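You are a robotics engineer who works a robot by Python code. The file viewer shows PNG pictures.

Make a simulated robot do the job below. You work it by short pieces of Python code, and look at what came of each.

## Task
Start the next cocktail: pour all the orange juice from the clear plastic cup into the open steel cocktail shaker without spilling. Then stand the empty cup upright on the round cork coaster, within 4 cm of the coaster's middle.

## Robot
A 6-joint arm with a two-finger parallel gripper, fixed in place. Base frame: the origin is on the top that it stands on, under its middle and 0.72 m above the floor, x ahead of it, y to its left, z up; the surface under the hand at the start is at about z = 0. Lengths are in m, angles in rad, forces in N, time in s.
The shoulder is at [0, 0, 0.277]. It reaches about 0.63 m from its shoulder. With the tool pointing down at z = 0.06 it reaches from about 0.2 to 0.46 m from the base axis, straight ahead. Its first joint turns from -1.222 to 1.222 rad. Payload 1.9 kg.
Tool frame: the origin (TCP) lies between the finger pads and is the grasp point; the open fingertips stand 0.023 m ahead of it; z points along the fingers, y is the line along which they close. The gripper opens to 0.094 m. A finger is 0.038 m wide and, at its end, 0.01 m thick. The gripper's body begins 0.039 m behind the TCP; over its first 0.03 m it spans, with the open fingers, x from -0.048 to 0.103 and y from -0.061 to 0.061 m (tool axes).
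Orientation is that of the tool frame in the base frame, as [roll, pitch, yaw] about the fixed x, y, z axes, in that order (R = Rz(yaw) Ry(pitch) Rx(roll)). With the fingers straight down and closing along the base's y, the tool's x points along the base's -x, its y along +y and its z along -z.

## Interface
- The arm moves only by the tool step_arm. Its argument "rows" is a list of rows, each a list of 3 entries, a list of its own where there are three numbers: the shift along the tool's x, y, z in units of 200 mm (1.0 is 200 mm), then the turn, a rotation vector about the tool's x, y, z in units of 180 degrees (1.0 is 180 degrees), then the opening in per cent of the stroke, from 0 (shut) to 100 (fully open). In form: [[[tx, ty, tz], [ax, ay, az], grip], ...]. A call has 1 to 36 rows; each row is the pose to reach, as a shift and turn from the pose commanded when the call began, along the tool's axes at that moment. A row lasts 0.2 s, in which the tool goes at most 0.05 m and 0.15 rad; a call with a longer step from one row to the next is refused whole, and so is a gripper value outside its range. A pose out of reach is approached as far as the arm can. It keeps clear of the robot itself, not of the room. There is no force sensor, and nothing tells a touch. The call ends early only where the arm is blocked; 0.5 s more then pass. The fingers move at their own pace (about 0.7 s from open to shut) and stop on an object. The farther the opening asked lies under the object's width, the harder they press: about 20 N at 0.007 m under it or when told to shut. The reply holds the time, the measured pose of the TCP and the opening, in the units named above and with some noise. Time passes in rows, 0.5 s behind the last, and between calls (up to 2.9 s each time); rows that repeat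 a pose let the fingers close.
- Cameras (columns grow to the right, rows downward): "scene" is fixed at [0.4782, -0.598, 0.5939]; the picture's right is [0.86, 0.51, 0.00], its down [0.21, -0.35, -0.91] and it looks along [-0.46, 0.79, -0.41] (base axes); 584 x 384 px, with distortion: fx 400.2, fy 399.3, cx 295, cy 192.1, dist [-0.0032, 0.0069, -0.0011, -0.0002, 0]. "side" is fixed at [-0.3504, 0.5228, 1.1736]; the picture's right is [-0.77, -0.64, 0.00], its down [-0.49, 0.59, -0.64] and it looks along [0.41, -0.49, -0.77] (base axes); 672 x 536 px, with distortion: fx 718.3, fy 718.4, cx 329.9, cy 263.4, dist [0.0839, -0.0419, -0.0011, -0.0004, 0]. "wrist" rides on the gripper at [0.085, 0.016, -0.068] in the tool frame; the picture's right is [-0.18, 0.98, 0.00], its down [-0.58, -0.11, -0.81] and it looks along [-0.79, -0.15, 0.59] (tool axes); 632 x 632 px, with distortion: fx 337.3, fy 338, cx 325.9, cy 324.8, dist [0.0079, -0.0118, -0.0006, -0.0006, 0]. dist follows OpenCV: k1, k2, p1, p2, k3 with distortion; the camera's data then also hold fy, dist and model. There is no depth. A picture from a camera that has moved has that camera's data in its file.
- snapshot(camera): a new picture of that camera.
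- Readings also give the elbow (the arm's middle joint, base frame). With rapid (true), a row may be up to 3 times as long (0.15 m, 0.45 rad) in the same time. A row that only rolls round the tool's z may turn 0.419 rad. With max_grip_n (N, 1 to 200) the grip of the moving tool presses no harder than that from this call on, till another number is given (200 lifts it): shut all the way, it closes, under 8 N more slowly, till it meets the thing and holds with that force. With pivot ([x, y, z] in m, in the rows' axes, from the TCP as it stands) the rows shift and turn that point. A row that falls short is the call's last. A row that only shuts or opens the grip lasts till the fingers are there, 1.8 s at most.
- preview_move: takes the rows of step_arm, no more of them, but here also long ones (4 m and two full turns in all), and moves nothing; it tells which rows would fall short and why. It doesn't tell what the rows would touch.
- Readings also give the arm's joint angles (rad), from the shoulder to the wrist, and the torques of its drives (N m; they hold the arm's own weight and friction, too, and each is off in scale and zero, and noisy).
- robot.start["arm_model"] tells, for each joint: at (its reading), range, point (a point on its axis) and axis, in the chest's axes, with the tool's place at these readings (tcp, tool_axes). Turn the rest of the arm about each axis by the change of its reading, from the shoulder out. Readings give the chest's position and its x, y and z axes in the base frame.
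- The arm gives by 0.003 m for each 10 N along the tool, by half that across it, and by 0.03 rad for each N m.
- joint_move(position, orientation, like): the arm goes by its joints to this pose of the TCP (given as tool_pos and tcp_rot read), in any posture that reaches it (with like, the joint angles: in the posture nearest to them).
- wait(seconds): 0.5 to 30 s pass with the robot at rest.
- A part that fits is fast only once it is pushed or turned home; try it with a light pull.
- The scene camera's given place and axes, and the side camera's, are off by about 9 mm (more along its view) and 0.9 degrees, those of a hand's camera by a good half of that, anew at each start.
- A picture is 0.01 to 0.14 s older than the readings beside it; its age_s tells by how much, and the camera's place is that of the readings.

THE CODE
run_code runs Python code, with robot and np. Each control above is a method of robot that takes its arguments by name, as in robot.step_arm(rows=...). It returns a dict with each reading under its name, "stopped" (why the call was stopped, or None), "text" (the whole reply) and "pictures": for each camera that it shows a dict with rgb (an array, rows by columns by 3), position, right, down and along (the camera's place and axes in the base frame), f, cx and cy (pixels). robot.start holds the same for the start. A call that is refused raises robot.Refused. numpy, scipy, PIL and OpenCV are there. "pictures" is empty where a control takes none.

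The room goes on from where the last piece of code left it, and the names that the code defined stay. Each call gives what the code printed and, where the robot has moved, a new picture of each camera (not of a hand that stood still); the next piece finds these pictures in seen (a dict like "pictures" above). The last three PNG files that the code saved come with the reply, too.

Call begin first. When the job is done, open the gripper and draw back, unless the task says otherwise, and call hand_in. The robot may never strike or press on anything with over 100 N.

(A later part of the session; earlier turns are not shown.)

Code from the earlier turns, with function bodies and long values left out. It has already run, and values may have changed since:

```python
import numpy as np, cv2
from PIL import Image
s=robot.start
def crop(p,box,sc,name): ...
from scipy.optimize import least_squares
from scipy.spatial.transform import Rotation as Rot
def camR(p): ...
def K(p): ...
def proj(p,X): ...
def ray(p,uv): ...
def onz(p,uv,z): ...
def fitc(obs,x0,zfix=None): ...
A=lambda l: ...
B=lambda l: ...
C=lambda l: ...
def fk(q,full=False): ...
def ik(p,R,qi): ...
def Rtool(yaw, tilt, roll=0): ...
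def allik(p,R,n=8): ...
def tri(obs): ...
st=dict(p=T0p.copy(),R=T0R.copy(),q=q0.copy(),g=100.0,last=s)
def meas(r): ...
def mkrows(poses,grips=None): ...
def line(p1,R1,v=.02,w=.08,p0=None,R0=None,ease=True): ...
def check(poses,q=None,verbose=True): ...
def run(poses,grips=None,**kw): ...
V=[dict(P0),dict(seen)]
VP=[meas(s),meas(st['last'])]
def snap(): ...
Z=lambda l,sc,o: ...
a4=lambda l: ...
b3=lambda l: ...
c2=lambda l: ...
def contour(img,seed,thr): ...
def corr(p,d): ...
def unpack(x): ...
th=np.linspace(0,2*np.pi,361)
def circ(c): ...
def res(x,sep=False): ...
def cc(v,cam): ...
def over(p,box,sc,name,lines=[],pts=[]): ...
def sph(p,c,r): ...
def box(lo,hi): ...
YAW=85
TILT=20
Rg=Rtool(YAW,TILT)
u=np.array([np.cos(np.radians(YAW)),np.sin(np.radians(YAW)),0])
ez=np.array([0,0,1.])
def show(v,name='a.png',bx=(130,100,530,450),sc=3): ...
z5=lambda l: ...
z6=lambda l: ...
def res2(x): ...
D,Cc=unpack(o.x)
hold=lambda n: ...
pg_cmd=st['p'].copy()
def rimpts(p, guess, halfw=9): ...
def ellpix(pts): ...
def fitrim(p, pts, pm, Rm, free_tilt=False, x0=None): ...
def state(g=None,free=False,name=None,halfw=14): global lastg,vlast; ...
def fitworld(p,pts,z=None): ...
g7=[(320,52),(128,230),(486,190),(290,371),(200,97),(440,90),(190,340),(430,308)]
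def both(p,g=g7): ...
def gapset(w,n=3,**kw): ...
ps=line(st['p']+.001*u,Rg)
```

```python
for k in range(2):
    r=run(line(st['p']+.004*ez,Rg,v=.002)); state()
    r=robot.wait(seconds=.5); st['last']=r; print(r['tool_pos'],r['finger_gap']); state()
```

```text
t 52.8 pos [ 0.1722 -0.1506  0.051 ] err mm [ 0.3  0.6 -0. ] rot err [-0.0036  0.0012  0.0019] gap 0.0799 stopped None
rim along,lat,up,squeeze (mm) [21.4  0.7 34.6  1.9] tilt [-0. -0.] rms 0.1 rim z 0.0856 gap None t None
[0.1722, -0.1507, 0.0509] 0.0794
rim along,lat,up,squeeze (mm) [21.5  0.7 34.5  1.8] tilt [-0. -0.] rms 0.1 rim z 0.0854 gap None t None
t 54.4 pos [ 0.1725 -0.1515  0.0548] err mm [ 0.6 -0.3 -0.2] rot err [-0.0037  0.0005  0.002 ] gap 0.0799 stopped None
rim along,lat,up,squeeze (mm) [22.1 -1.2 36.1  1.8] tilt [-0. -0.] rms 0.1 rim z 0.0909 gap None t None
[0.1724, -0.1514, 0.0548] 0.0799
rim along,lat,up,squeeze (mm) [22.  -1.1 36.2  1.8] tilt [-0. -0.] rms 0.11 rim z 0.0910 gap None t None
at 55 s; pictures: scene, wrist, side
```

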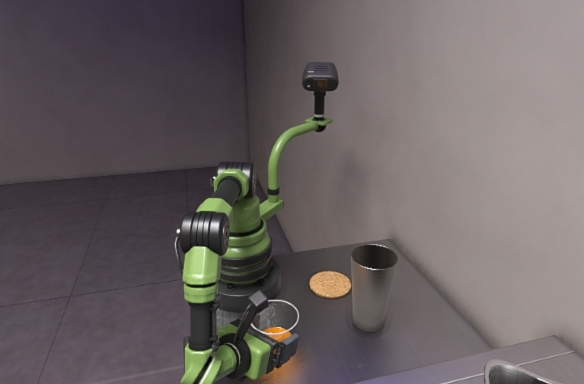

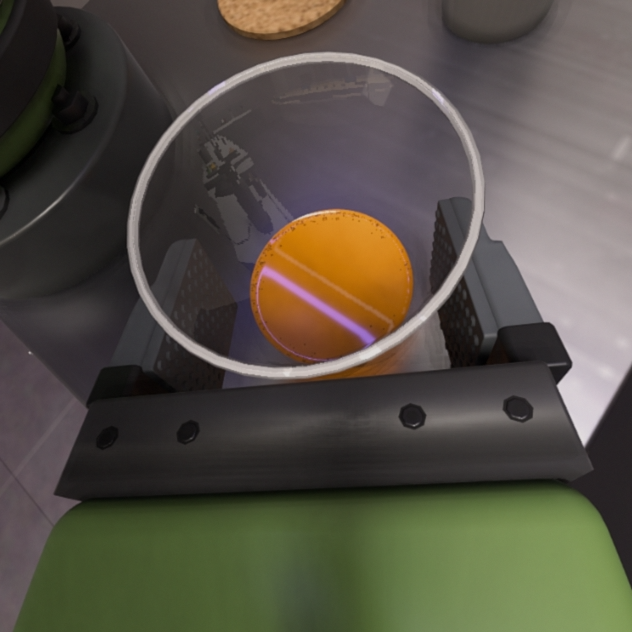

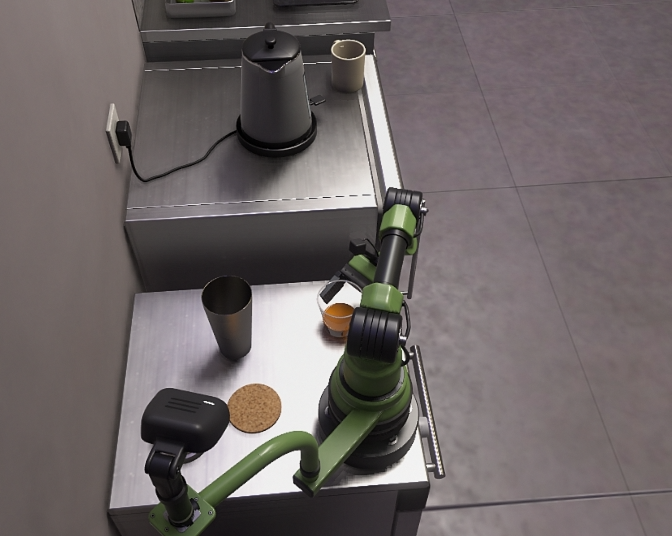

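```python
for k in range(8):
    r=robot.wait(seconds=.5); st['last']=r; print(r['time'],r['tool_pos'],r['finger_gap'],r['joint torques'],end=' '); state(free=(k%2==1))
for k in range(3):
    r=run(hold(1)); state()
```

```text
55.4 [0.1724, -0.1513, 0.0548] 0.0799 [0.15, -7.21, -0.18, -0.74, 0.21, 0.91, -0.01] rim along,lat,up,squeeze (mm) [21.9 -1.1 36.2  1.9] tilt [-0. -0.] rms 0.1 rim z 0.0910 gap None t None
55.9 [0.1724, -0.1513, 0.0548] 0.0799 [0.08, -7.21, -0.13, -0.72, 0.22, 0.91, 0.0] rim along,lat,up,squeeze (mm) [22.2 -1.4 35.2  0.6] tilt [-0.016  0.003] rms 0.1 rim z 0.0900 gap None t None
56.4 [0.1724, -0.1513, 0.0548] 0.0799 [0.15, -7.24, -0.12, -0.69, 0.22, 0.9, 0.0] rim along,lat,up,squeeze (mm) [21.9 -1.1 36.2  1.8] tilt [-0. -0.] rms 0.09 rim z 0.0910 gap None t None
56.9 [0.1724, -0.1513, 0.0548] 0.0799 [0.16, -7.24, -0.14, -0.64, 0.22, 0.91, -0.01] rim along,lat,up,squeeze (mm) [22.1 -1.4 35.4  0.8] tilt [-0.014  0.002] rms 0.1 rim z 0.0902 gap None t None
57.4 [0.1724, -0.1514, 0.0548] 0.0799 [0.13, -7.29, -0.08, -0.69, 0.21, 0.91, -0.01] rim along,lat,up,squeeze (mm) [22.  -1.1 36.2  1.8] tilt [-0. -0.] rms 0.09 rim z 0.0910 gap None t None
57.9 [0.1724, -0.1513, 0.0548] 0.0799 [0.23, -7.24, -0.13, -0.73, 0.22, 0.9, -0.01] rim along,lat,up,squeeze (mm) [22.1 -1.4 35.3  0.7] tilt [-0.015  0.003] rms 0.1 rim z 0.0901 gap None t None
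58.4 [0.1724, -0.1513, 0.0548] 0.0799 [0.18, -7.23, -0.18, -0.63, 0.22, 0.89, 0.0] rim along,lat,up,squeeze (mm) [21.9 -1.1 36.2  1.8] tilt [-0. -0.] rms 0.1 rim z 0.0910 gap None t None
59.0 [0.1724, -0.1513, 0.0548] 0.0799 [0.14, -7.23, -0.21, -0.69, 0.23, 0.91, 0.01] rim along,lat,up,squeeze (mm) [22.1 -1.3 35.5  0.9] tilt [-0.012  0.002] rms 0.09 rim z 0.0903 gap None t None
t 59.2 pos [ 0.1724 -0.1513  0.0548] err mm [ 0.5 -0.1 -0.2] rot err [-0.0037  0.0005  0.002 ] gap 0.0799 stopped None
rim along,lat,up,squeeze (mm) [21.9 -1.1 36.2  1.9] tilt [-0. -0.] rms 0.1 rim z 0.0910 gap None t None
t 59.5 pos [ 0.1724 -0.1513  0.0548] err mm [ 0.5 -0.1 -0.2] rot err [-0.0037  0.0005  0.002 ] gap 0.0799 stopped None
rim along,lat,up,squeeze (mm) [21.9 -1.1 36.2  1.8] tilt [-0. -0.] rms 0.1 rim z 0.0910 gap None t None
t 59.8 pos [ 0.1724 -0.1513  0.0548] err mm [ 0.5 -0.1 -0.2] rot err [-0.0037  0.0005  0.002 ] gap 0.0799 stopped None
rim along,lat,up,squeeze (mm) [21.9 -1.1 36.2  1.9] tilt [-0. -0.] rms 0.1 rim z 0.0910 gap None t None
at 60 s; pictures: scene, wrist, side
```

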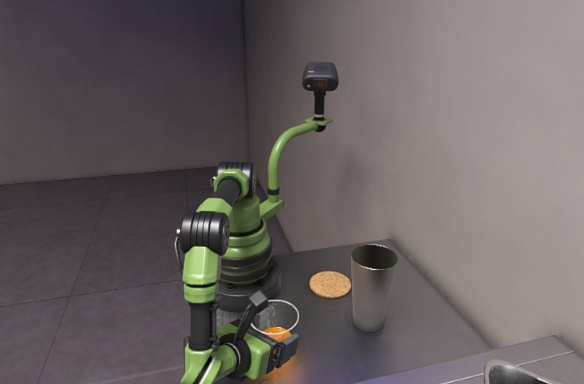

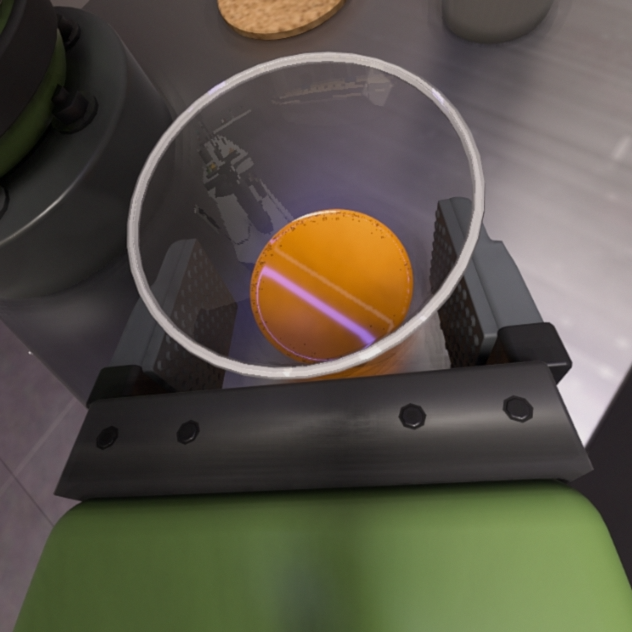

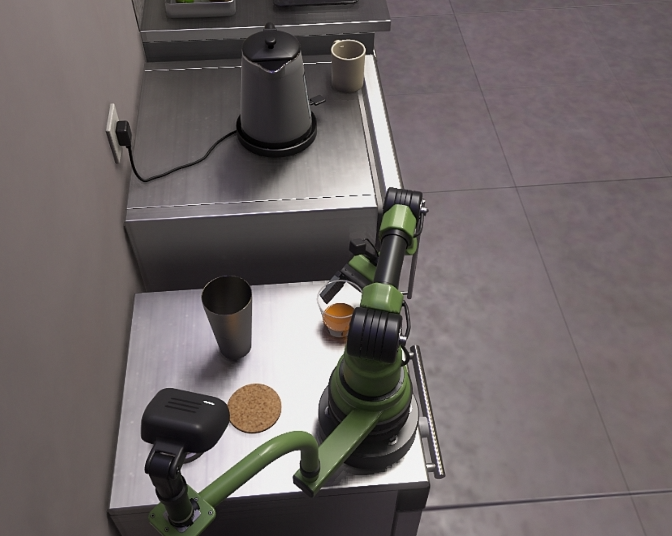

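```python
r=run(line(st['p']+.015*ez,Rg,v=.004)); state(); state(free=True)
pA=st['p'].copy()
r=run(line(pA,Rtool(YAW,TILT,12),w=.04)); state(); state(free=True,name='a.png')
r=run(line(pA,Rg,w=.04)); state(); state(free=True)
```

```text
t 61.4 pos [ 0.1724 -0.1512  0.0704] err mm [0.5 0.  0.4] rot err [-0.0036  0.0012  0.0039] gap 0.0799 stopped None
rim along,lat,up,squeeze (mm) [21.4 -1.1 35.3  1.8] tilt [-0. -0.] rms 0.1 rim z 0.1057 gap None t None
rim along,lat,up,squeeze (mm) [21.5 -1.3 34.7  1. ] tilt [-0.01   0.003] rms 0.09 rim z 0.1051 gap None t None
t 63.4 pos [ 0.1729 -0.1517  0.0701] err mm [ 1.  -0.5  0.1] rot err [ 0.0013 -0.0035  0.0014] gap 0.0799 stopped None
rim along,lat,up,squeeze (mm) [21.4 -0.5 33.6  1.8] tilt [-0.  0.] rms 0.12 rim z 0.1037 gap None t None
rim along,lat,up,squeeze (mm) [21.9 -1.3 31.6 -1. ] tilt [-0.038  0.013] rms 0.13 rim z 0.1017 gap None t None
t 65.4 pos [ 0.1726 -0.1516  0.0699] err mm [ 0.7 -0.4 -0.1] rot err [0.0023 0.0003 0.001 ] gap 0.0799 stopped None
rim along,lat,up,squeeze (mm) [21.1 -1.1 35.6  1.9] tilt [-0. -0.] rms 0.1 rim z 0.1055 gap None t None
rim along,lat,up,squeeze (mm) [21.3 -1.4 34.6  0.5] tilt [-0.018  0.005] rms 0.1 rim z 0.1045 gap None t None
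at 65 s; pictures: scene, wrist, side, a.png
```

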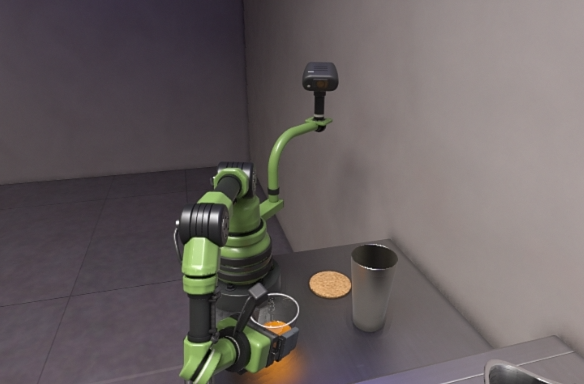

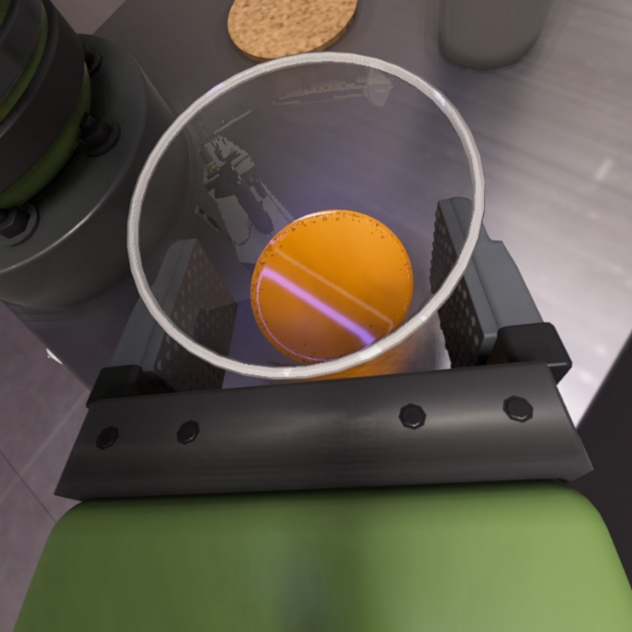

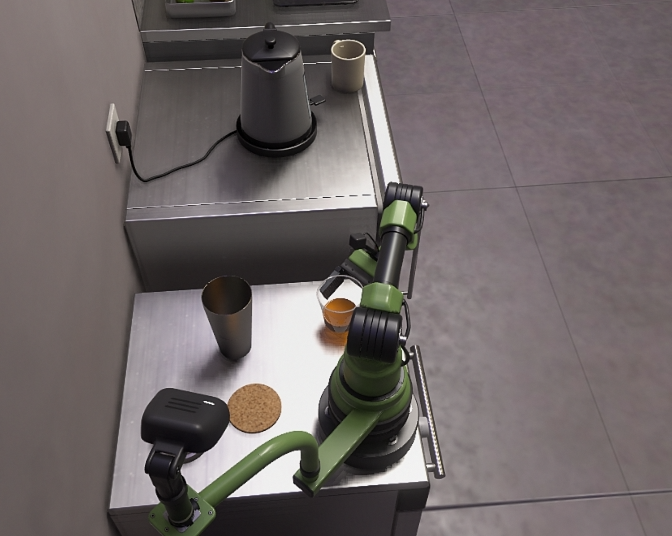

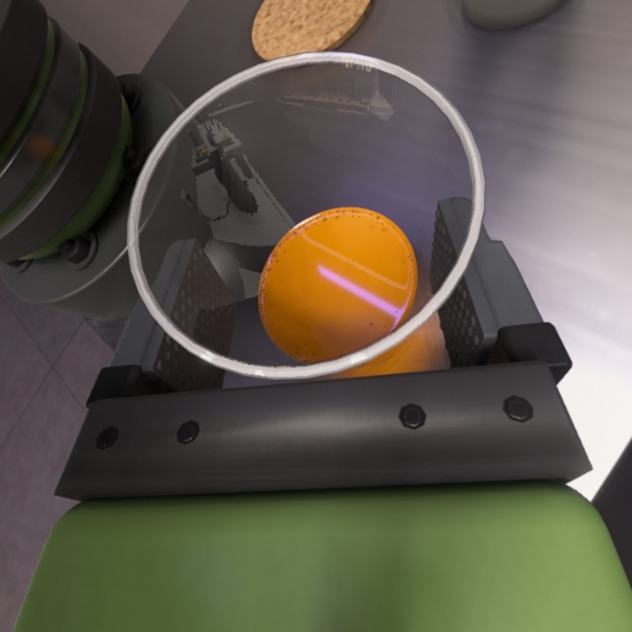

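```python
# fixed camera-in-tool transform
for i in range(len(V)):
    p=V[i]['wrist']; pm,Rm=VP[i]; print(i,(p['position']-pm)@Rm,p['along']@Rm)
p=dict(s['pictures']['wrist']); 
p['position']=np.median([(V[i]['wrist']['position']-VP[i][0])@VP[i][1] for i in range(len(V))],0)
Rc=Rot.from_matrix([(camR(V[i]['wrist'])@VP[i][1]).T for i in range(len(V))]).mean().as_matrix()
p['right'],p['down'],p['along']=Rc.T; camT=corr(p,D['wrist'])
def inhand(rgb=None,free=False,name=None,g=None):
    global lastg
    if rgb is None: rgb=robot.snapshot(camera='wrist')['pictures']['wrist']['rgb']
    p=dict(camT); p['rgb']=rgb; gg=lastg if g is None else ellpix(g)
    for k in range(2): pts=rimpts(p,gg,10); gg=ellpix(pts)
    lastg=gg; x,e=fitrim(p,pts,np.zeros(3),np.eye(3),free); el=cv2.fitEllipse(pts.astype(np.float32))
    print('in hand mm',(x[:4]*1e3).round(1),'rms',round(e,2),'ellipse px',np.round(np.r_[el[0],el[1]],1))
    if name: Image.fromarray(rgb).save(name)
    return x
xh=inhand()
lat=np.cross(u,ez); FH=Rg.T@np.c_[u,lat,ez]   # level frame -> tool
# volume kept at tilt
gx,gy,gz=np.meshgrid(np.linspace(-.045,.045,91),np.linspace(-.045,.045,91),np.arange(.0015,.0855,.001),indexing='ij')
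ins=np.hypot(gx,gy)<.031+(.044-.031)*gz/.0855
print('juice mL',(ins&(gz<.027)).sum()*1e-3)
print([(t,round((ins&((gz-.0855)*np.cos(np.radians(t))-(gy-.044)*np.sin(np.radians(t))<0)).sum()*1e-3)) for t in range(40,86,5)])
def boxpts(lo,hi,n=9): return np.array(np.meshgrid(*[np.linspace(a,b,n) for a,b in zip(lo,hi)])).reshape(3,-1).T
hand=np.r_[boxpts((-.02,.04,-.04),(.02,.056,.023)),boxpts((-.02,-.056,-.04),(.02,-.04,.023)),boxpts((-.03,-.061,-.1),(.03,.061,-.039),15),boxpts((-.05,-.03,-.1),(-.03,.03,-.039)),boxpts((.03,-.005,-.11),(.11,.037,-.055))]
cupl=np.concatenate([np.c_[xh[0]+rr*np.cos(th[::6]),xh[1]+rr*np.sin(th[::6]),np.full(61,xh[2]-dd)] for dd,rr in zip(np.linspace(0,.0855,18),np.linspace(.046,.032,18))])
body=np.r_[hand,cupl@FH.T]; lipT=FH@np.array([xh[0],xh[1]+.044,xh[2]])
SH=np.array([.3004,.0408,.162])
def clear(p,R,pts=None):
    P=p+(body if pts is None else pts)@R.T; dr=np.maximum(np.hypot(*(P[:,:2]-SH[:2]).T)-(.032+.0135*np.clip(P[:,2]/.162,0,1)),0); dz=np.maximum(P[:,2]-SH[2],0)
    return np.hypot(dr,dz).min()
TH=[0,20,40,50,60,70,80,90,105,125]; HH=[.105,.092,.066,.054,.043,.034,.028,.024,.022,.03]; OF=[-.03,-.026,-.02,-.018,-.016,-.014,-.012,-.010,-.008,-.008]
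def pourpose(t):
    R=Rtool(YAW,TILT,t); L=SH+lat*np.interp(t,TH,OF)+ez*np.interp(t,TH,HH); return L-R@lipT,R
q=st['q']
for t in (0,10,20,30,40,50,60,70,80,90,100,110,120):
    p_,R_=pourpose(t); q,e=ik(p_,R_,q); print(t,p_,'clear %.3f'%clear(p_,R_),'ik %.4f'%e,q.round(2))
```

```text
0 [ 0.0842  0.018  -0.0677] [-0.7935 -0.1495  0.5898]
1 [ 0.0842  0.018  -0.0683] [-0.7922 -0.147   0.5923]
2 [ 0.0854  0.0159 -0.0682] [-0.7916 -0.1487  0.5927]
3 [ 0.0867  0.0173 -0.0673] [-0.7923 -0.1484  0.5918]
4 [ 0.0833  0.0168 -0.069 ] [-0.791  -0.1497  0.5932]
5 [ 0.0846  0.0153 -0.0683] [-0.7925 -0.1486  0.5916]
6 [ 0.0866  0.0163 -0.069 ] [-0.7932 -0.1481  0.5908]
7 [ 0.0844  0.0161 -0.0685] [-0.7909 -0.1492  0.5934]
8 [ 0.0845  0.016  -0.0683] [-0.7923 -0.1487  0.5916]
in hand mm [21.1 -0.4 34.2  1.9] rms 0.1 ellipse px [305.2 214.1 305.4 358.1]
juice mL 89.726
[(40, 191), (45, 164), (50, 130), (55, 99), (60, 71), (65, 47), (70, 27), (75, 11), (80, 1), (85, 0)]
0 [0.2253 0.0262 0.2328] clear 0.019 ik 0.0000 [ 0.55  0.6   0.    2.24  0.54  1.63 -0.22]
10 [0.222  0.0265 0.2343] clear 0.019 ik 0.0000 [ 0.54  0.61  0.    2.21  0.47  1.68 -0.04]
20 [0.2202 0.0267 0.2367] clear 0.026 ik 0.0000 [0.53 0.62 0.   2.17 0.41 1.73 0.13]
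30 [0.221  0.0266 0.2331] clear 0.020 ik 0.0000 [0.51 0.67 0.   2.13 0.36 1.78 0.28]
40 [0.2234 0.0264 0.2298] clear 0.012 ik 0.0000 [0.5  0.72 0.   2.07 0.31 1.84 0.43]
50 [0.2266 0.0261 0.2274] clear 0.011 ik 0.0000 [0.48 0.77 0.   2.02 0.26 1.92 0.56]
60 [0.2314 0.0257 0.2256] clear 0.010 ik 0.0000 [0.47 0.82 0.   1.96 0.21 2.   0.69]
70 [0.2377 0.0251 0.2252] clear 0.009 ik 0.0000 [0.46 0.87 0.   1.9  0.16 2.09 0.81]
80 [0.2455 0.0244 0.227 ] clear 0.009 ik 0.0000 [0.44 0.91 0.   1.84 0.11 2.2  0.93]
90 [0.2545 0.0237 0.2296] clear 0.007 ik 0.0000 [0.43 0.96 0.   1.77 0.07 2.31 1.05]
100 [0.2639 0.0228 0.2335] clear 0.005 ik 0.0000 [0.42 0.99 0.   1.72 0.03 2.43 1.15]
110 [0.2734 0.022  0.2387] clear 0.006 ik 0.0000 [ 0.42  1.02  0.    1.67 -0.02  2.55  1.26]
120 [0.2828 0.0212 0.2449] clear 0.010 ik 0.0000 [ 0.41  1.04  0.    1.63 -0.05  2.66  1.36]
at 65 s; pictures: none, as the robot has not moved
```

```python
HH=[.105,.092,.071,.059,.049,.041,.035,.032,.031,.036]
SHp=SH-.002*u
def pourpose(t):
    R=Rtool(YAW,TILT,t); L=SHp+lat*np.interp(t,TH,OF)+ez*np.interp(t,TH,HH); return L-R@lipT,R
print([(t,round(clear(*pourpose(t)),3)) for t in range(0,126,10)])
p1=np.array([.185,-.13,.24])
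ps=line(p1,Rg,v=.018); Q,e=check(ps); assert e<1e-3
ps2=line(*pourpose(0),v=.018,p0=p1,R0=Rg); Q2,e=check(ps2,Q[-1]); assert e<1e-3
print(min(clear(*x_) for x_ in ps+ps2))
r=run(ps); x=inhand(); assert abs(x[2]-xh[2])<.003
r=run(ps2); x=inhand()
```

```text
[(0, np.float64(0.019)), (10, np.float64(0.019)), (20, np.float64(0.026)), (30, np.float64(0.023)), (40, np.float64(0.017)), (50, np.float64(0.016)), (60, np.float64(0.015)), (70, np.float64(0.015)), (80, np.float64(0.016)), (90, np.float64(0.015)), (100, np.float64(0.014)), (110, np.float64(0.014)), (120, np.float64(0.017))]
n 15 maxerr 0.0000 max dq 0.062 qend [ 1.0318  0.7609  0.      1.7541 -0.1622  2.1649 -0.399 ] qmin [ 1.0318  0.7609  0.      1.4673 -0.1622  1.824  -0.399 ] qmax [ 1.0953  1.3402  0.      1.7541 -0.0457  2.1649 -0.3895] Wend [ 0.1713 -0.2863  0.2971]
n 14 maxerr 0.0000 max dq 0.076 qend [ 0.559   0.6005  0.      2.2381  0.5321  1.6392 -0.217 ] qmin [ 0.559   0.6005  0.      1.7629 -0.1533  1.6392 -0.3944] qmax [ 1.0275  0.7575  0.      2.2381  0.5321  2.1556 -0.217 ] Wend [ 0.2114 -0.1321  0.2899]
0.01949999999999999
t 68.9 pos [ 0.1856 -0.1308  0.2394] err mm [ 0.6 -0.8 -0.6] rot err [ 0.0042 -0.0012  0.002 ] gap 0.0799 stopped None
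in hand mm [21.1 -0.4 34.2  1.9] rms 0.08 ellipse px [305.2 214.2 305.4 358.5]
t 72.0 pos [0.2256 0.0237 0.233 ] err mm [ 0.5 -0.5  0.2] rot err [ 0.0012 -0.0006  0.005 ] gap 0.0799 stopped None
in hand mm [21.  -0.4 34.3  1.9] rms 0.08 ellipse px [305.2 214.3 305.4 358.4]
at 72 s; pictures: scene, wrist, side
```

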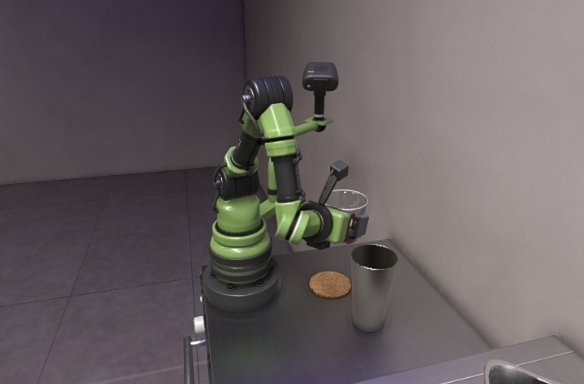

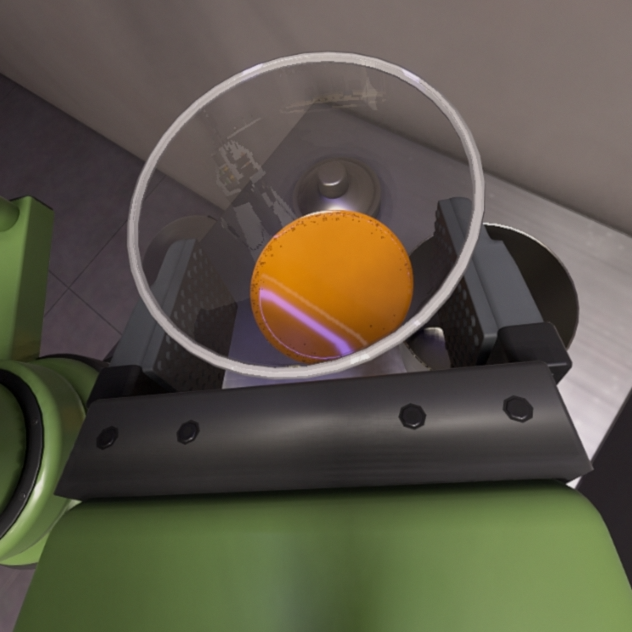

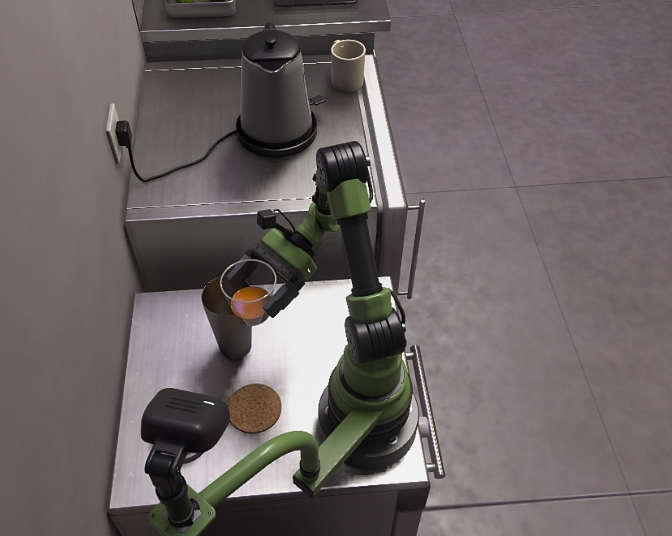

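```python
def tiltpath(t0,t1,rate,ease=True):
    n=max(2,int(np.ceil(abs(t1-t0)/rate*(1.4 if ease else 1)))); k=np.arange(1,n+1)/n
    if ease: k=.5-.5*np.cos(np.pi*k)
    return [pourpose(t0+(t1-t0)*a) for a in k]
r=run(tiltpath(0,25,3)); robot.wait(seconds=.5); x=inhand(); assert np.abs(x[:3]-xh[:3]).max()<.003
r=run(tiltpath(25,45,2.5)); r=robot.wait(seconds=1); x=inhand()
def viewpour(r):
    v=snap(); pm,Rm=meas(r); L=pm+Rm@lipT; print('lip',L,'rel shaker',L-SH)
    ln=[circ(Cc['sh']),np.array([L,[L[0],L[1],.162]])]
    over(cc(v,'scene'),(290,160,450,340),5,'a.png',ln,[L])
    over(cc(v,'side'),(170,220,330,370),6,'b.png',ln,[L])
    over(cc(v,'wrist'),(0,0,632,480),2,'c.png',ln,[L]); return v
v=viewpour(r)
```

```text
t 74.6 pos [0.2212 0.0254 0.2363] err mm [1.  0.8 0.2] rot err [ 0.0008 -0.0067  0.0039] gap 0.0799 stopped None
in hand mm [21.1 -0.6 34.2  1.7] rms 0.1 ellipse px [304.7 214.4 305.2 359. ]
t 77.7 pos [0.2255 0.0244 0.2347] err mm [0.9 0.1 1.1] rot err [-0.0016 -0.0052  0.0038] gap 0.0799 stopped None
in hand mm [21.1 -0.8 34.   1.2] rms 0.16 ellipse px [304.2 214.8 304.5 359.8]
lip [0.2821 0.0407 0.2284] rel shaker [-0.0183 -0.0001  0.0664]
at 79 s; pictures: scene, wrist, side, a.png, b.png, c.png
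```

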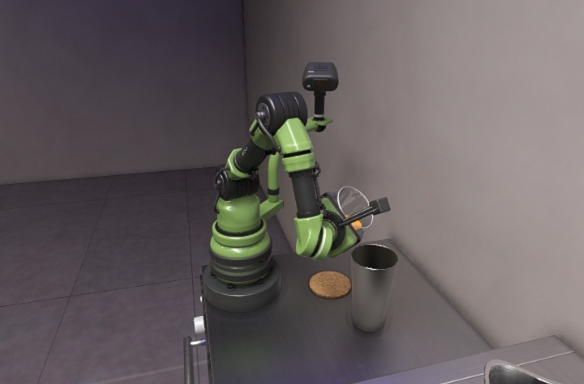

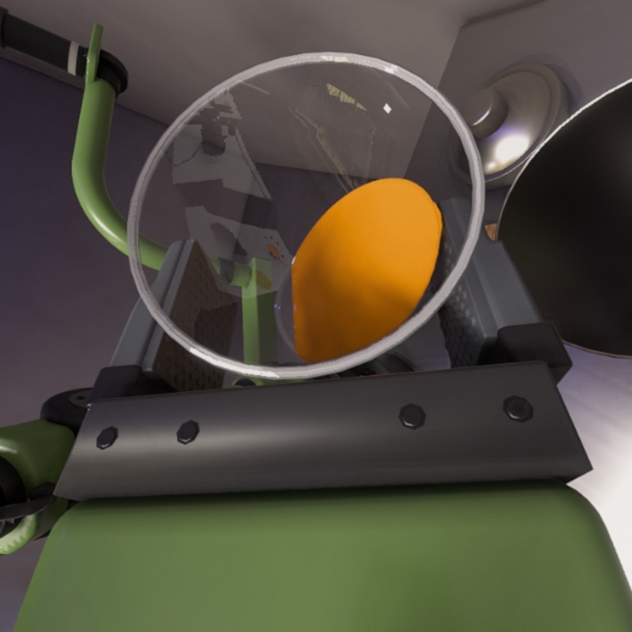

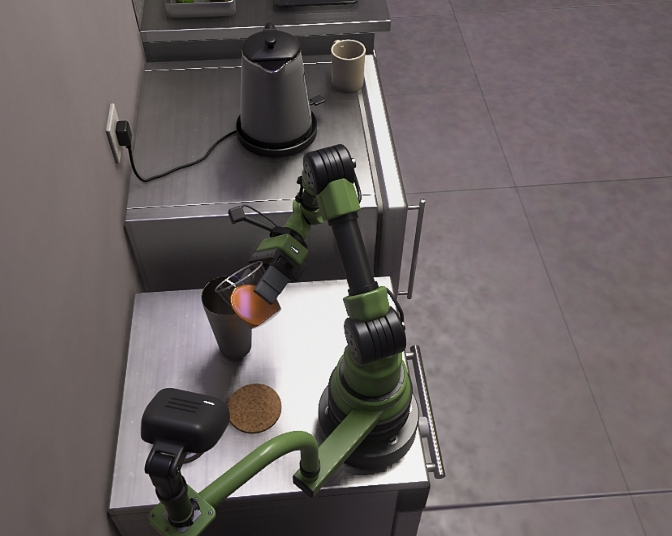

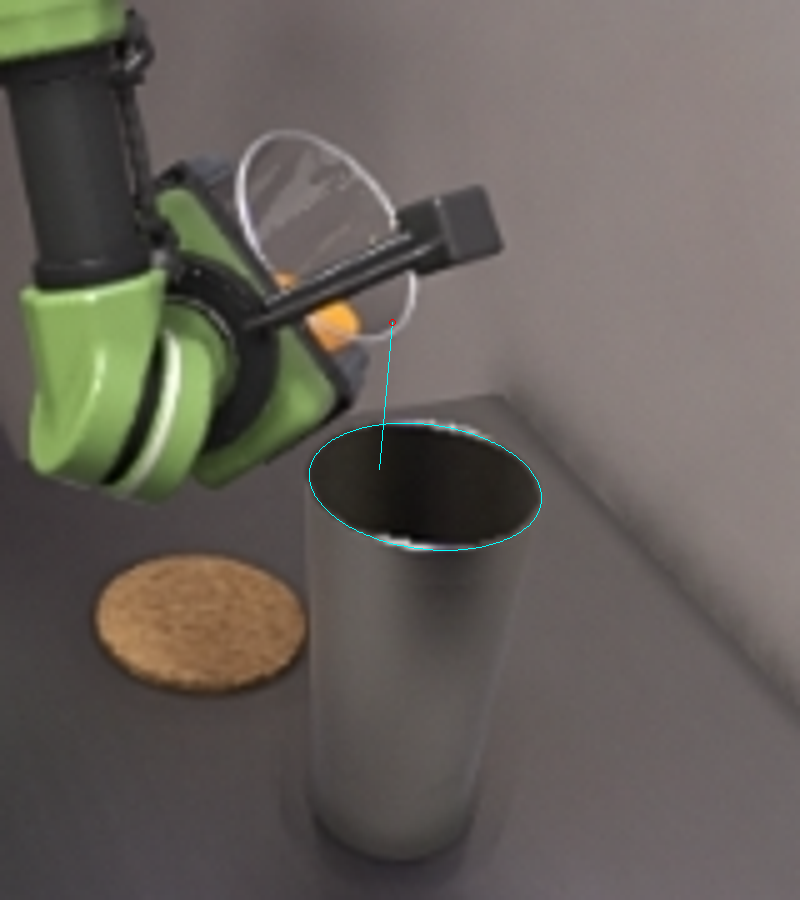

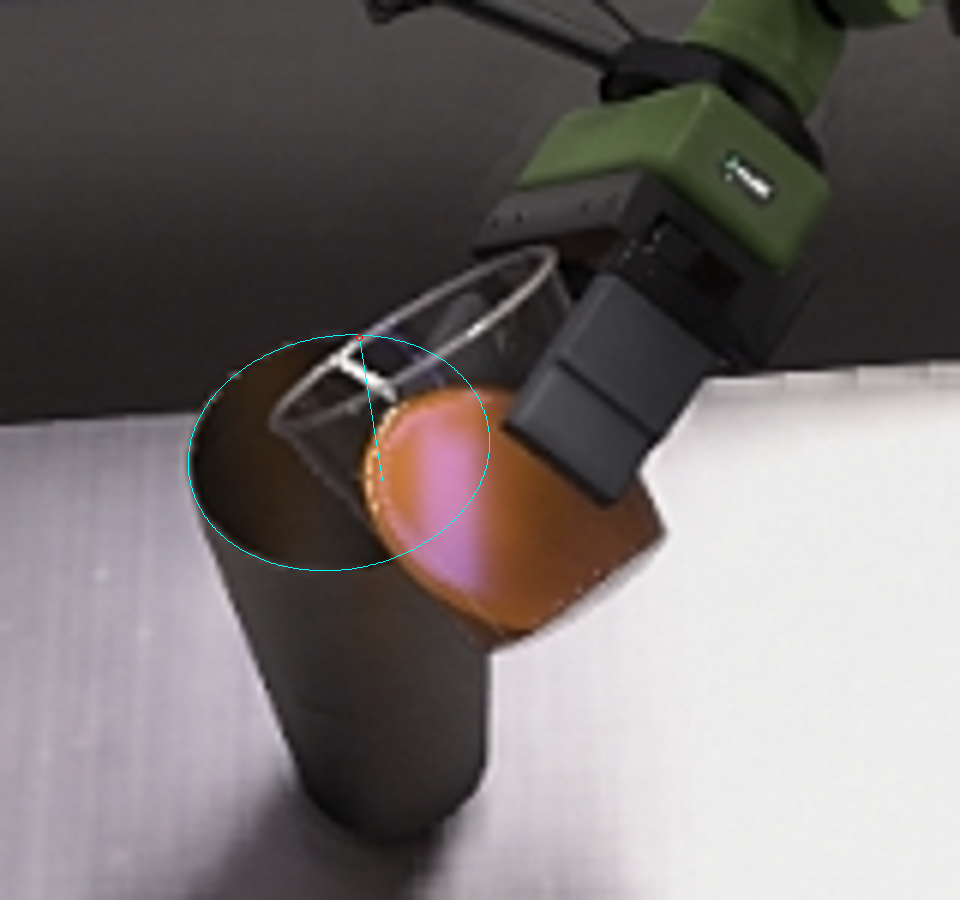

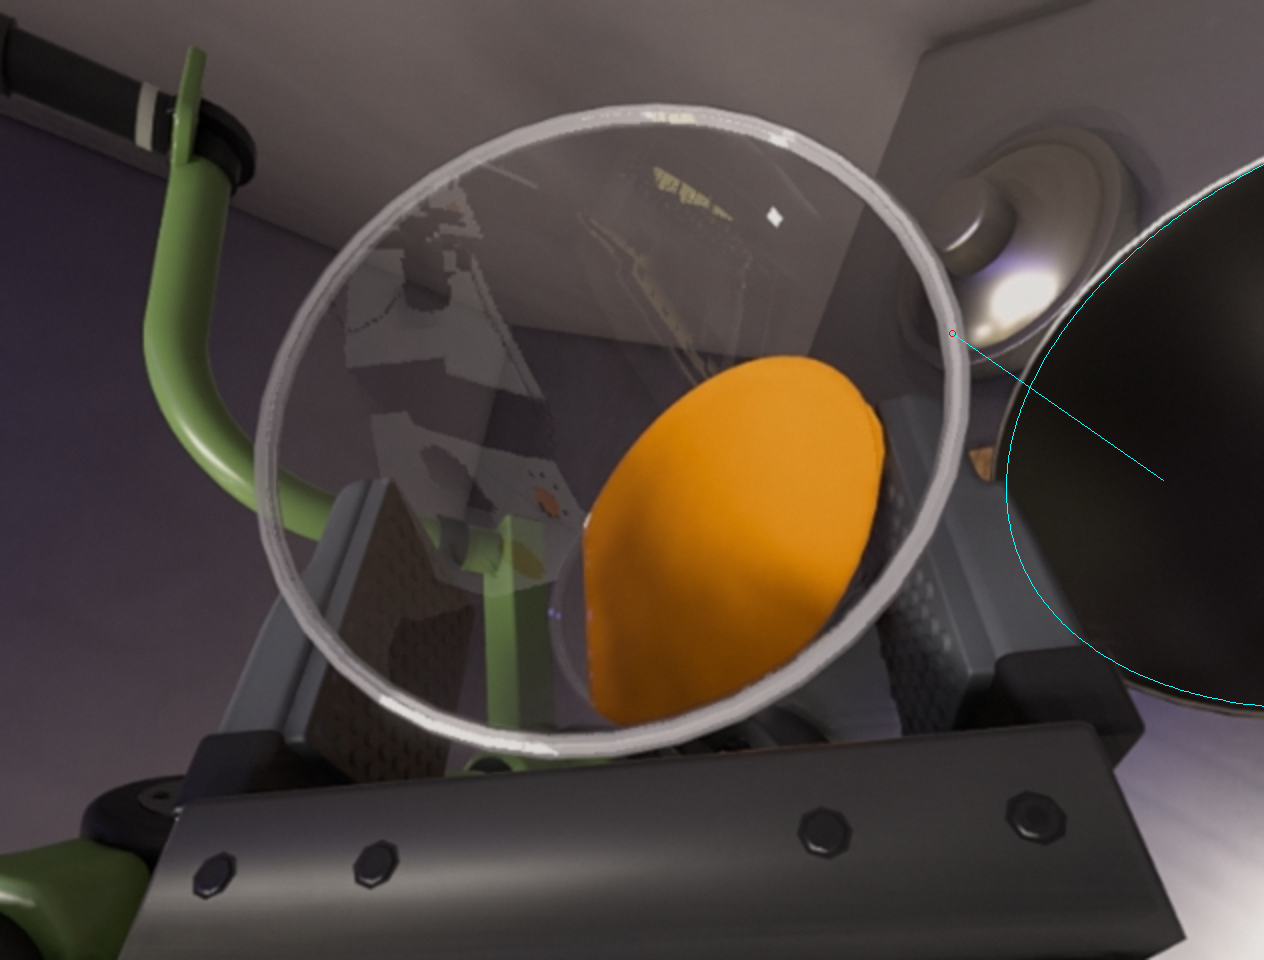

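```python
angs=[45.5,47,49,51,53]+list(np.arange(54.7,88,1.7))+[89,91,92.7,94,94.7,95]
ps=[pourpose(t) for t in angs]; print(len(ps)); Q,e=check(ps); assert e<1e-3
r=run(ps); Image.fromarray(robot.snapshot(camera='wrist')['pictures']['wrist']['rgb']).save('d.png')
r=robot.wait(seconds=1.5); x=inhand(); v=viewpour(r)
```

```text
31
n 31 maxerr 0.0000 max dq 0.026 qend [0.4345 0.9489 0.     1.7472 0.0263 2.4003 1.0973] qmin [0.4345 0.7276 0.     1.7472 0.0263 1.9025 0.5052] qmax [0.4947 0.9489 0.     2.0413 0.2613 2.4003 1.0973] Wend [ 0.3019 -0.14    0.2351]
t 85.1 pos [0.2585 0.0207 0.2388] err mm [-0.4 -0.6 -1.3] rot err [ 0.0012 -0.0048  0.002 ] gap 0.0794 stopped None
in hand mm [20.7 -0.7 33.9  2. ] rms 1.02 ellipse px [305.2 216.7 299.7 360.5]
lip [0.2906 0.039  0.1926] rel shaker [-0.0098 -0.0018  0.0306]
at 87 s; pictures: scene, wrist, side, a.png, b.png, c.png
```

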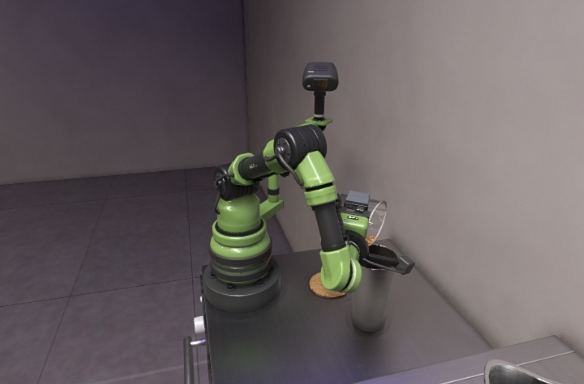

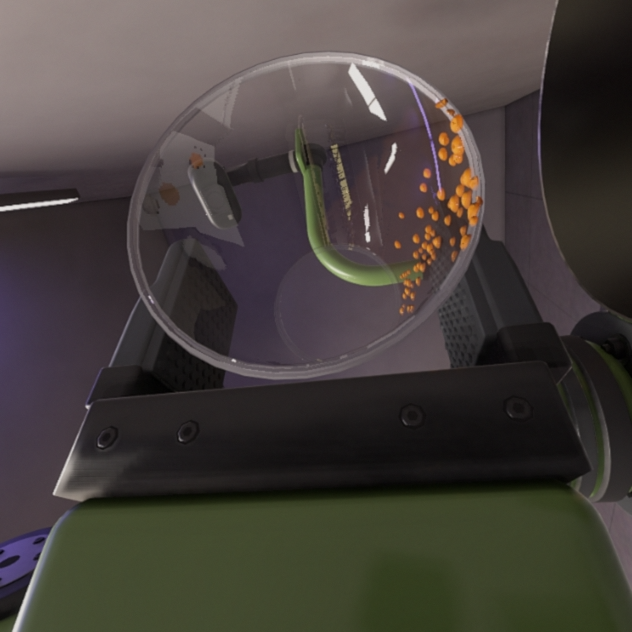

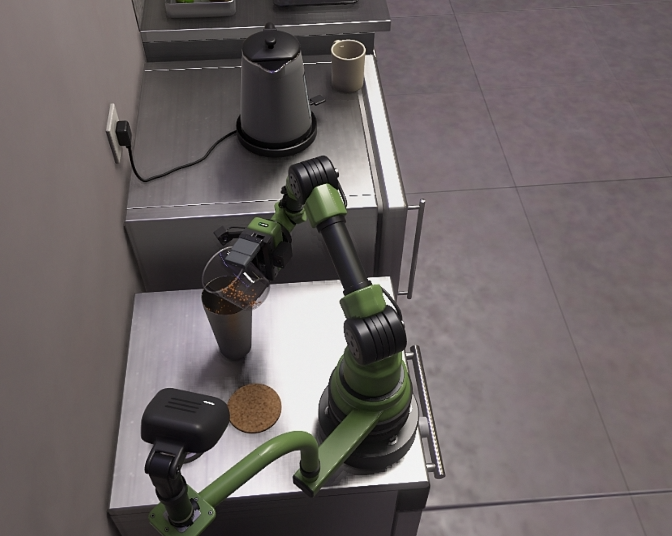

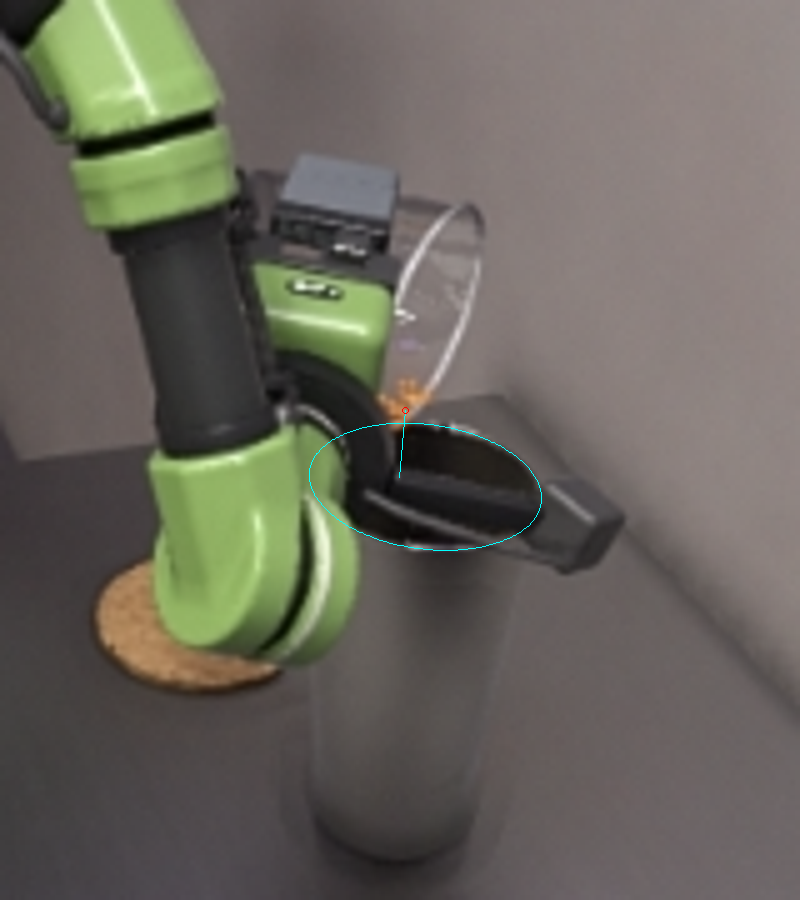

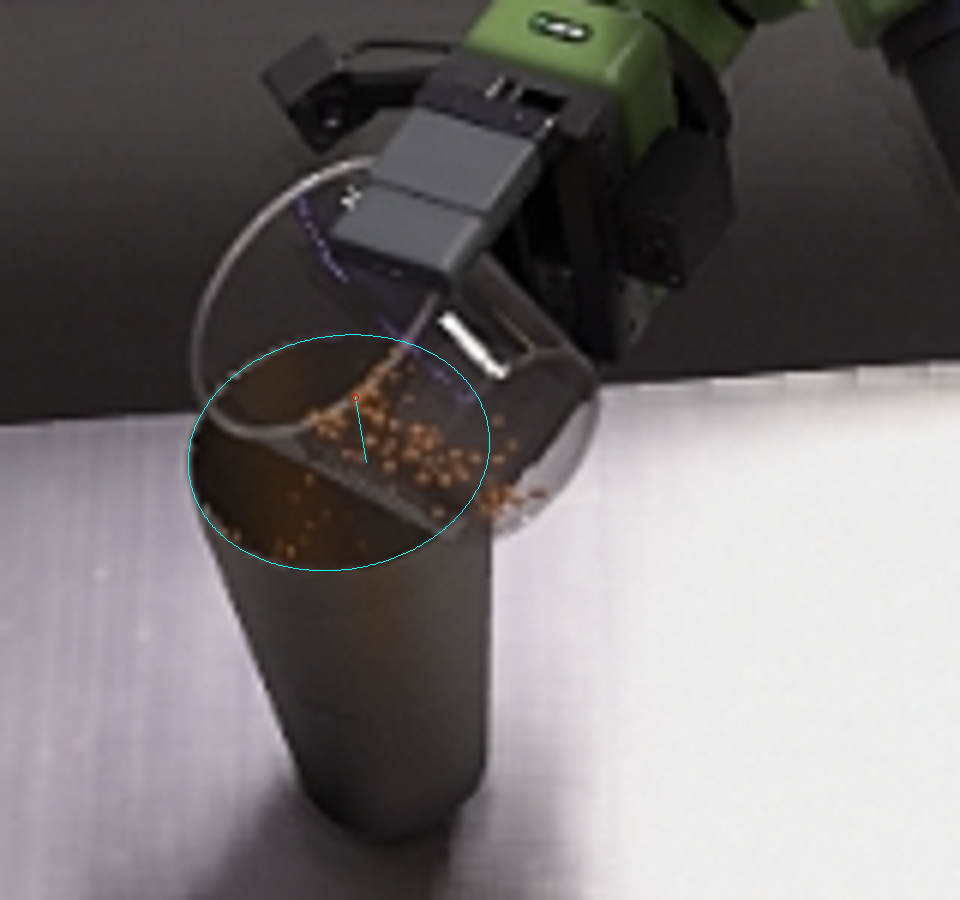

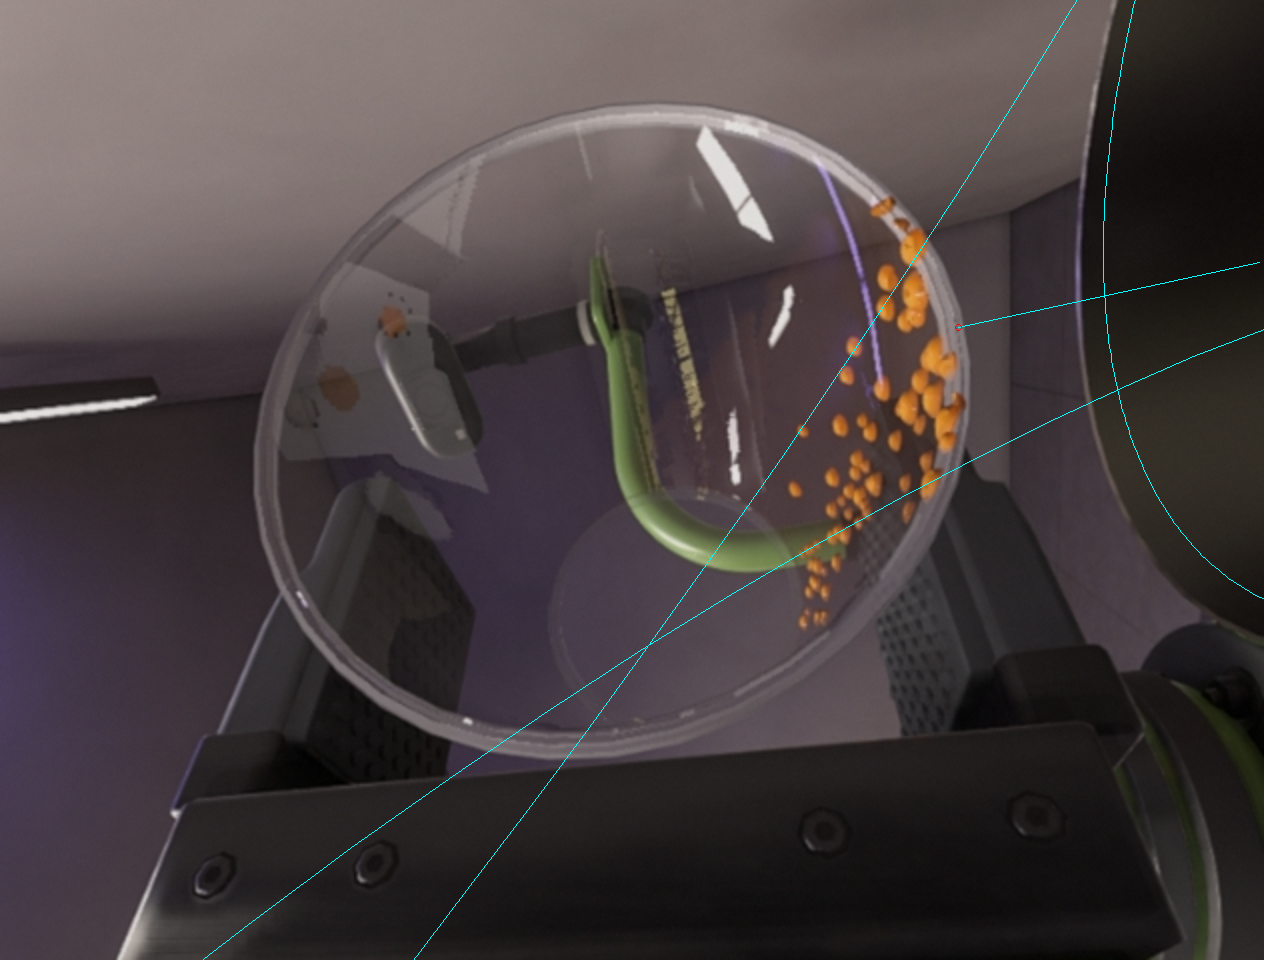

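```python
TH=[0,20,40,50,60,70,80,90,95,105,125,135]; HH=[.105,.092,.071,.059,.049,.041,.035,.032,.0317,.035,.040,.042]; OF=[-.03,-.026,-.02,-.018,-.016,-.014,-.012,-.010,-.0093,-.006,-.003,-.003]
ps=tiltpath(95,110,2); Q,e=check(ps); assert e<1e-3
r=run(ps); r=robot.wait(seconds=3); print(r['finger_gap'])
```

```text
n 11 maxerr 0.0000 max dq 0.029 qend [ 0.4208  0.989   0.      1.6595 -0.0465  2.6004  1.2536] qmin [ 0.4208  0.9496  0.      1.6595 -0.0465  2.4047  1.1006] qmax [0.4342 0.989  0.     1.7451 0.0246 2.6004 1.2536] Wend [ 0.3157 -0.1412  0.2314]
t 89.8 pos [0.2774 0.0191 0.2517] err mm [ 1.5 -0.7  0.8] rot err [-0.0022 -0.0029 -0.0053] gap 0.0794 stopped None
0.0794
at 93 s; pictures: scene, wrist, side
```

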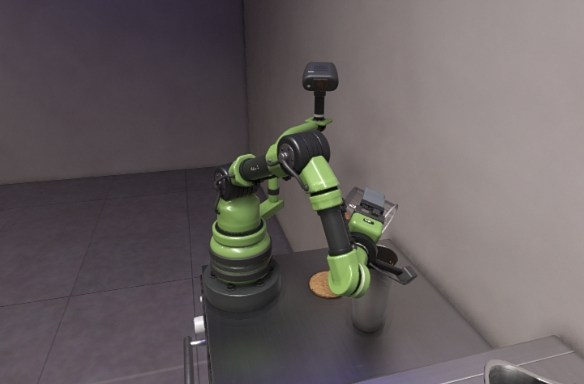

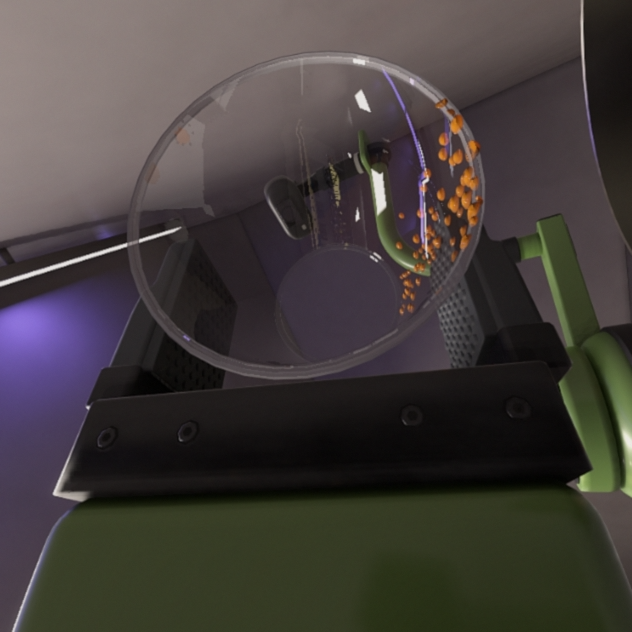

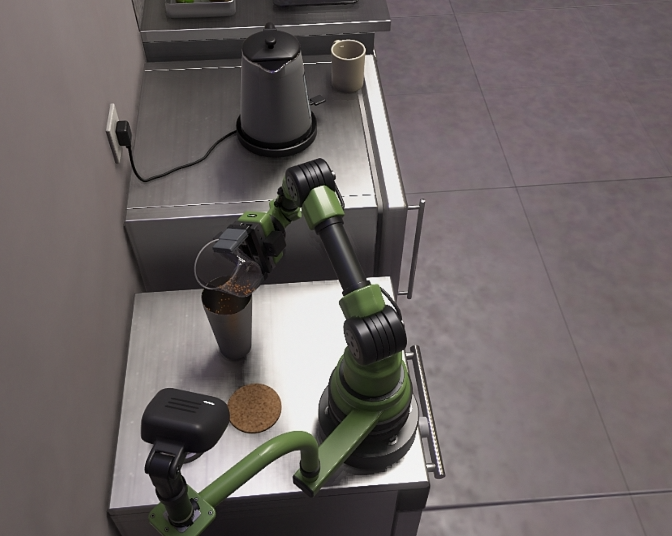

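```python
ps=tiltpath(110,126,2); Q,e=check(ps); assert e<1e-3; print(min(clear(*x_) for x_ in ps))
pv=robot.preview_move(rows=mkrows(ps))['text']; print(pv); assert 'every row is in reach' in pv
r=run(ps); r=robot.wait(seconds=2); a=robot.snapshot(camera='wrist')['pictures']['wrist']['rgb']
r=robot.wait(seconds=8); b=robot.snapshot(camera='wrist')['pictures']['wrist']['rgb']; print(r['finger_gap'])
Image.fromarray(np.hstack([a[70:340,360:520],b[70:340,360:520]])).resize((1280,1080),Image.BICUBIC).save('a.png')
```

```text
n 12 maxerr 0.0000 max dq 0.025 qend [ 0.4116  1.0341  0.      1.5889 -0.1068  2.7874  1.4157] qmin [ 0.4116  0.9898  0.      1.5889 -0.1068  2.6037  1.2563] qmax [ 0.4207  1.0341  0.      1.6582 -0.0477  2.7874  1.4157] Wend [ 0.3257 -0.1421  0.224 ]
0.017946787561978435
every row is in reach
t 95.5 pos [0.294  0.0178 0.2574] err mm [ 0.7 -0.5 -0.2] rot err [-0.002   0.0013 -0.0015] gap 0.0794 stopped None
0.0794
at 105 s; pictures: scene, wrist, side, a.png
```

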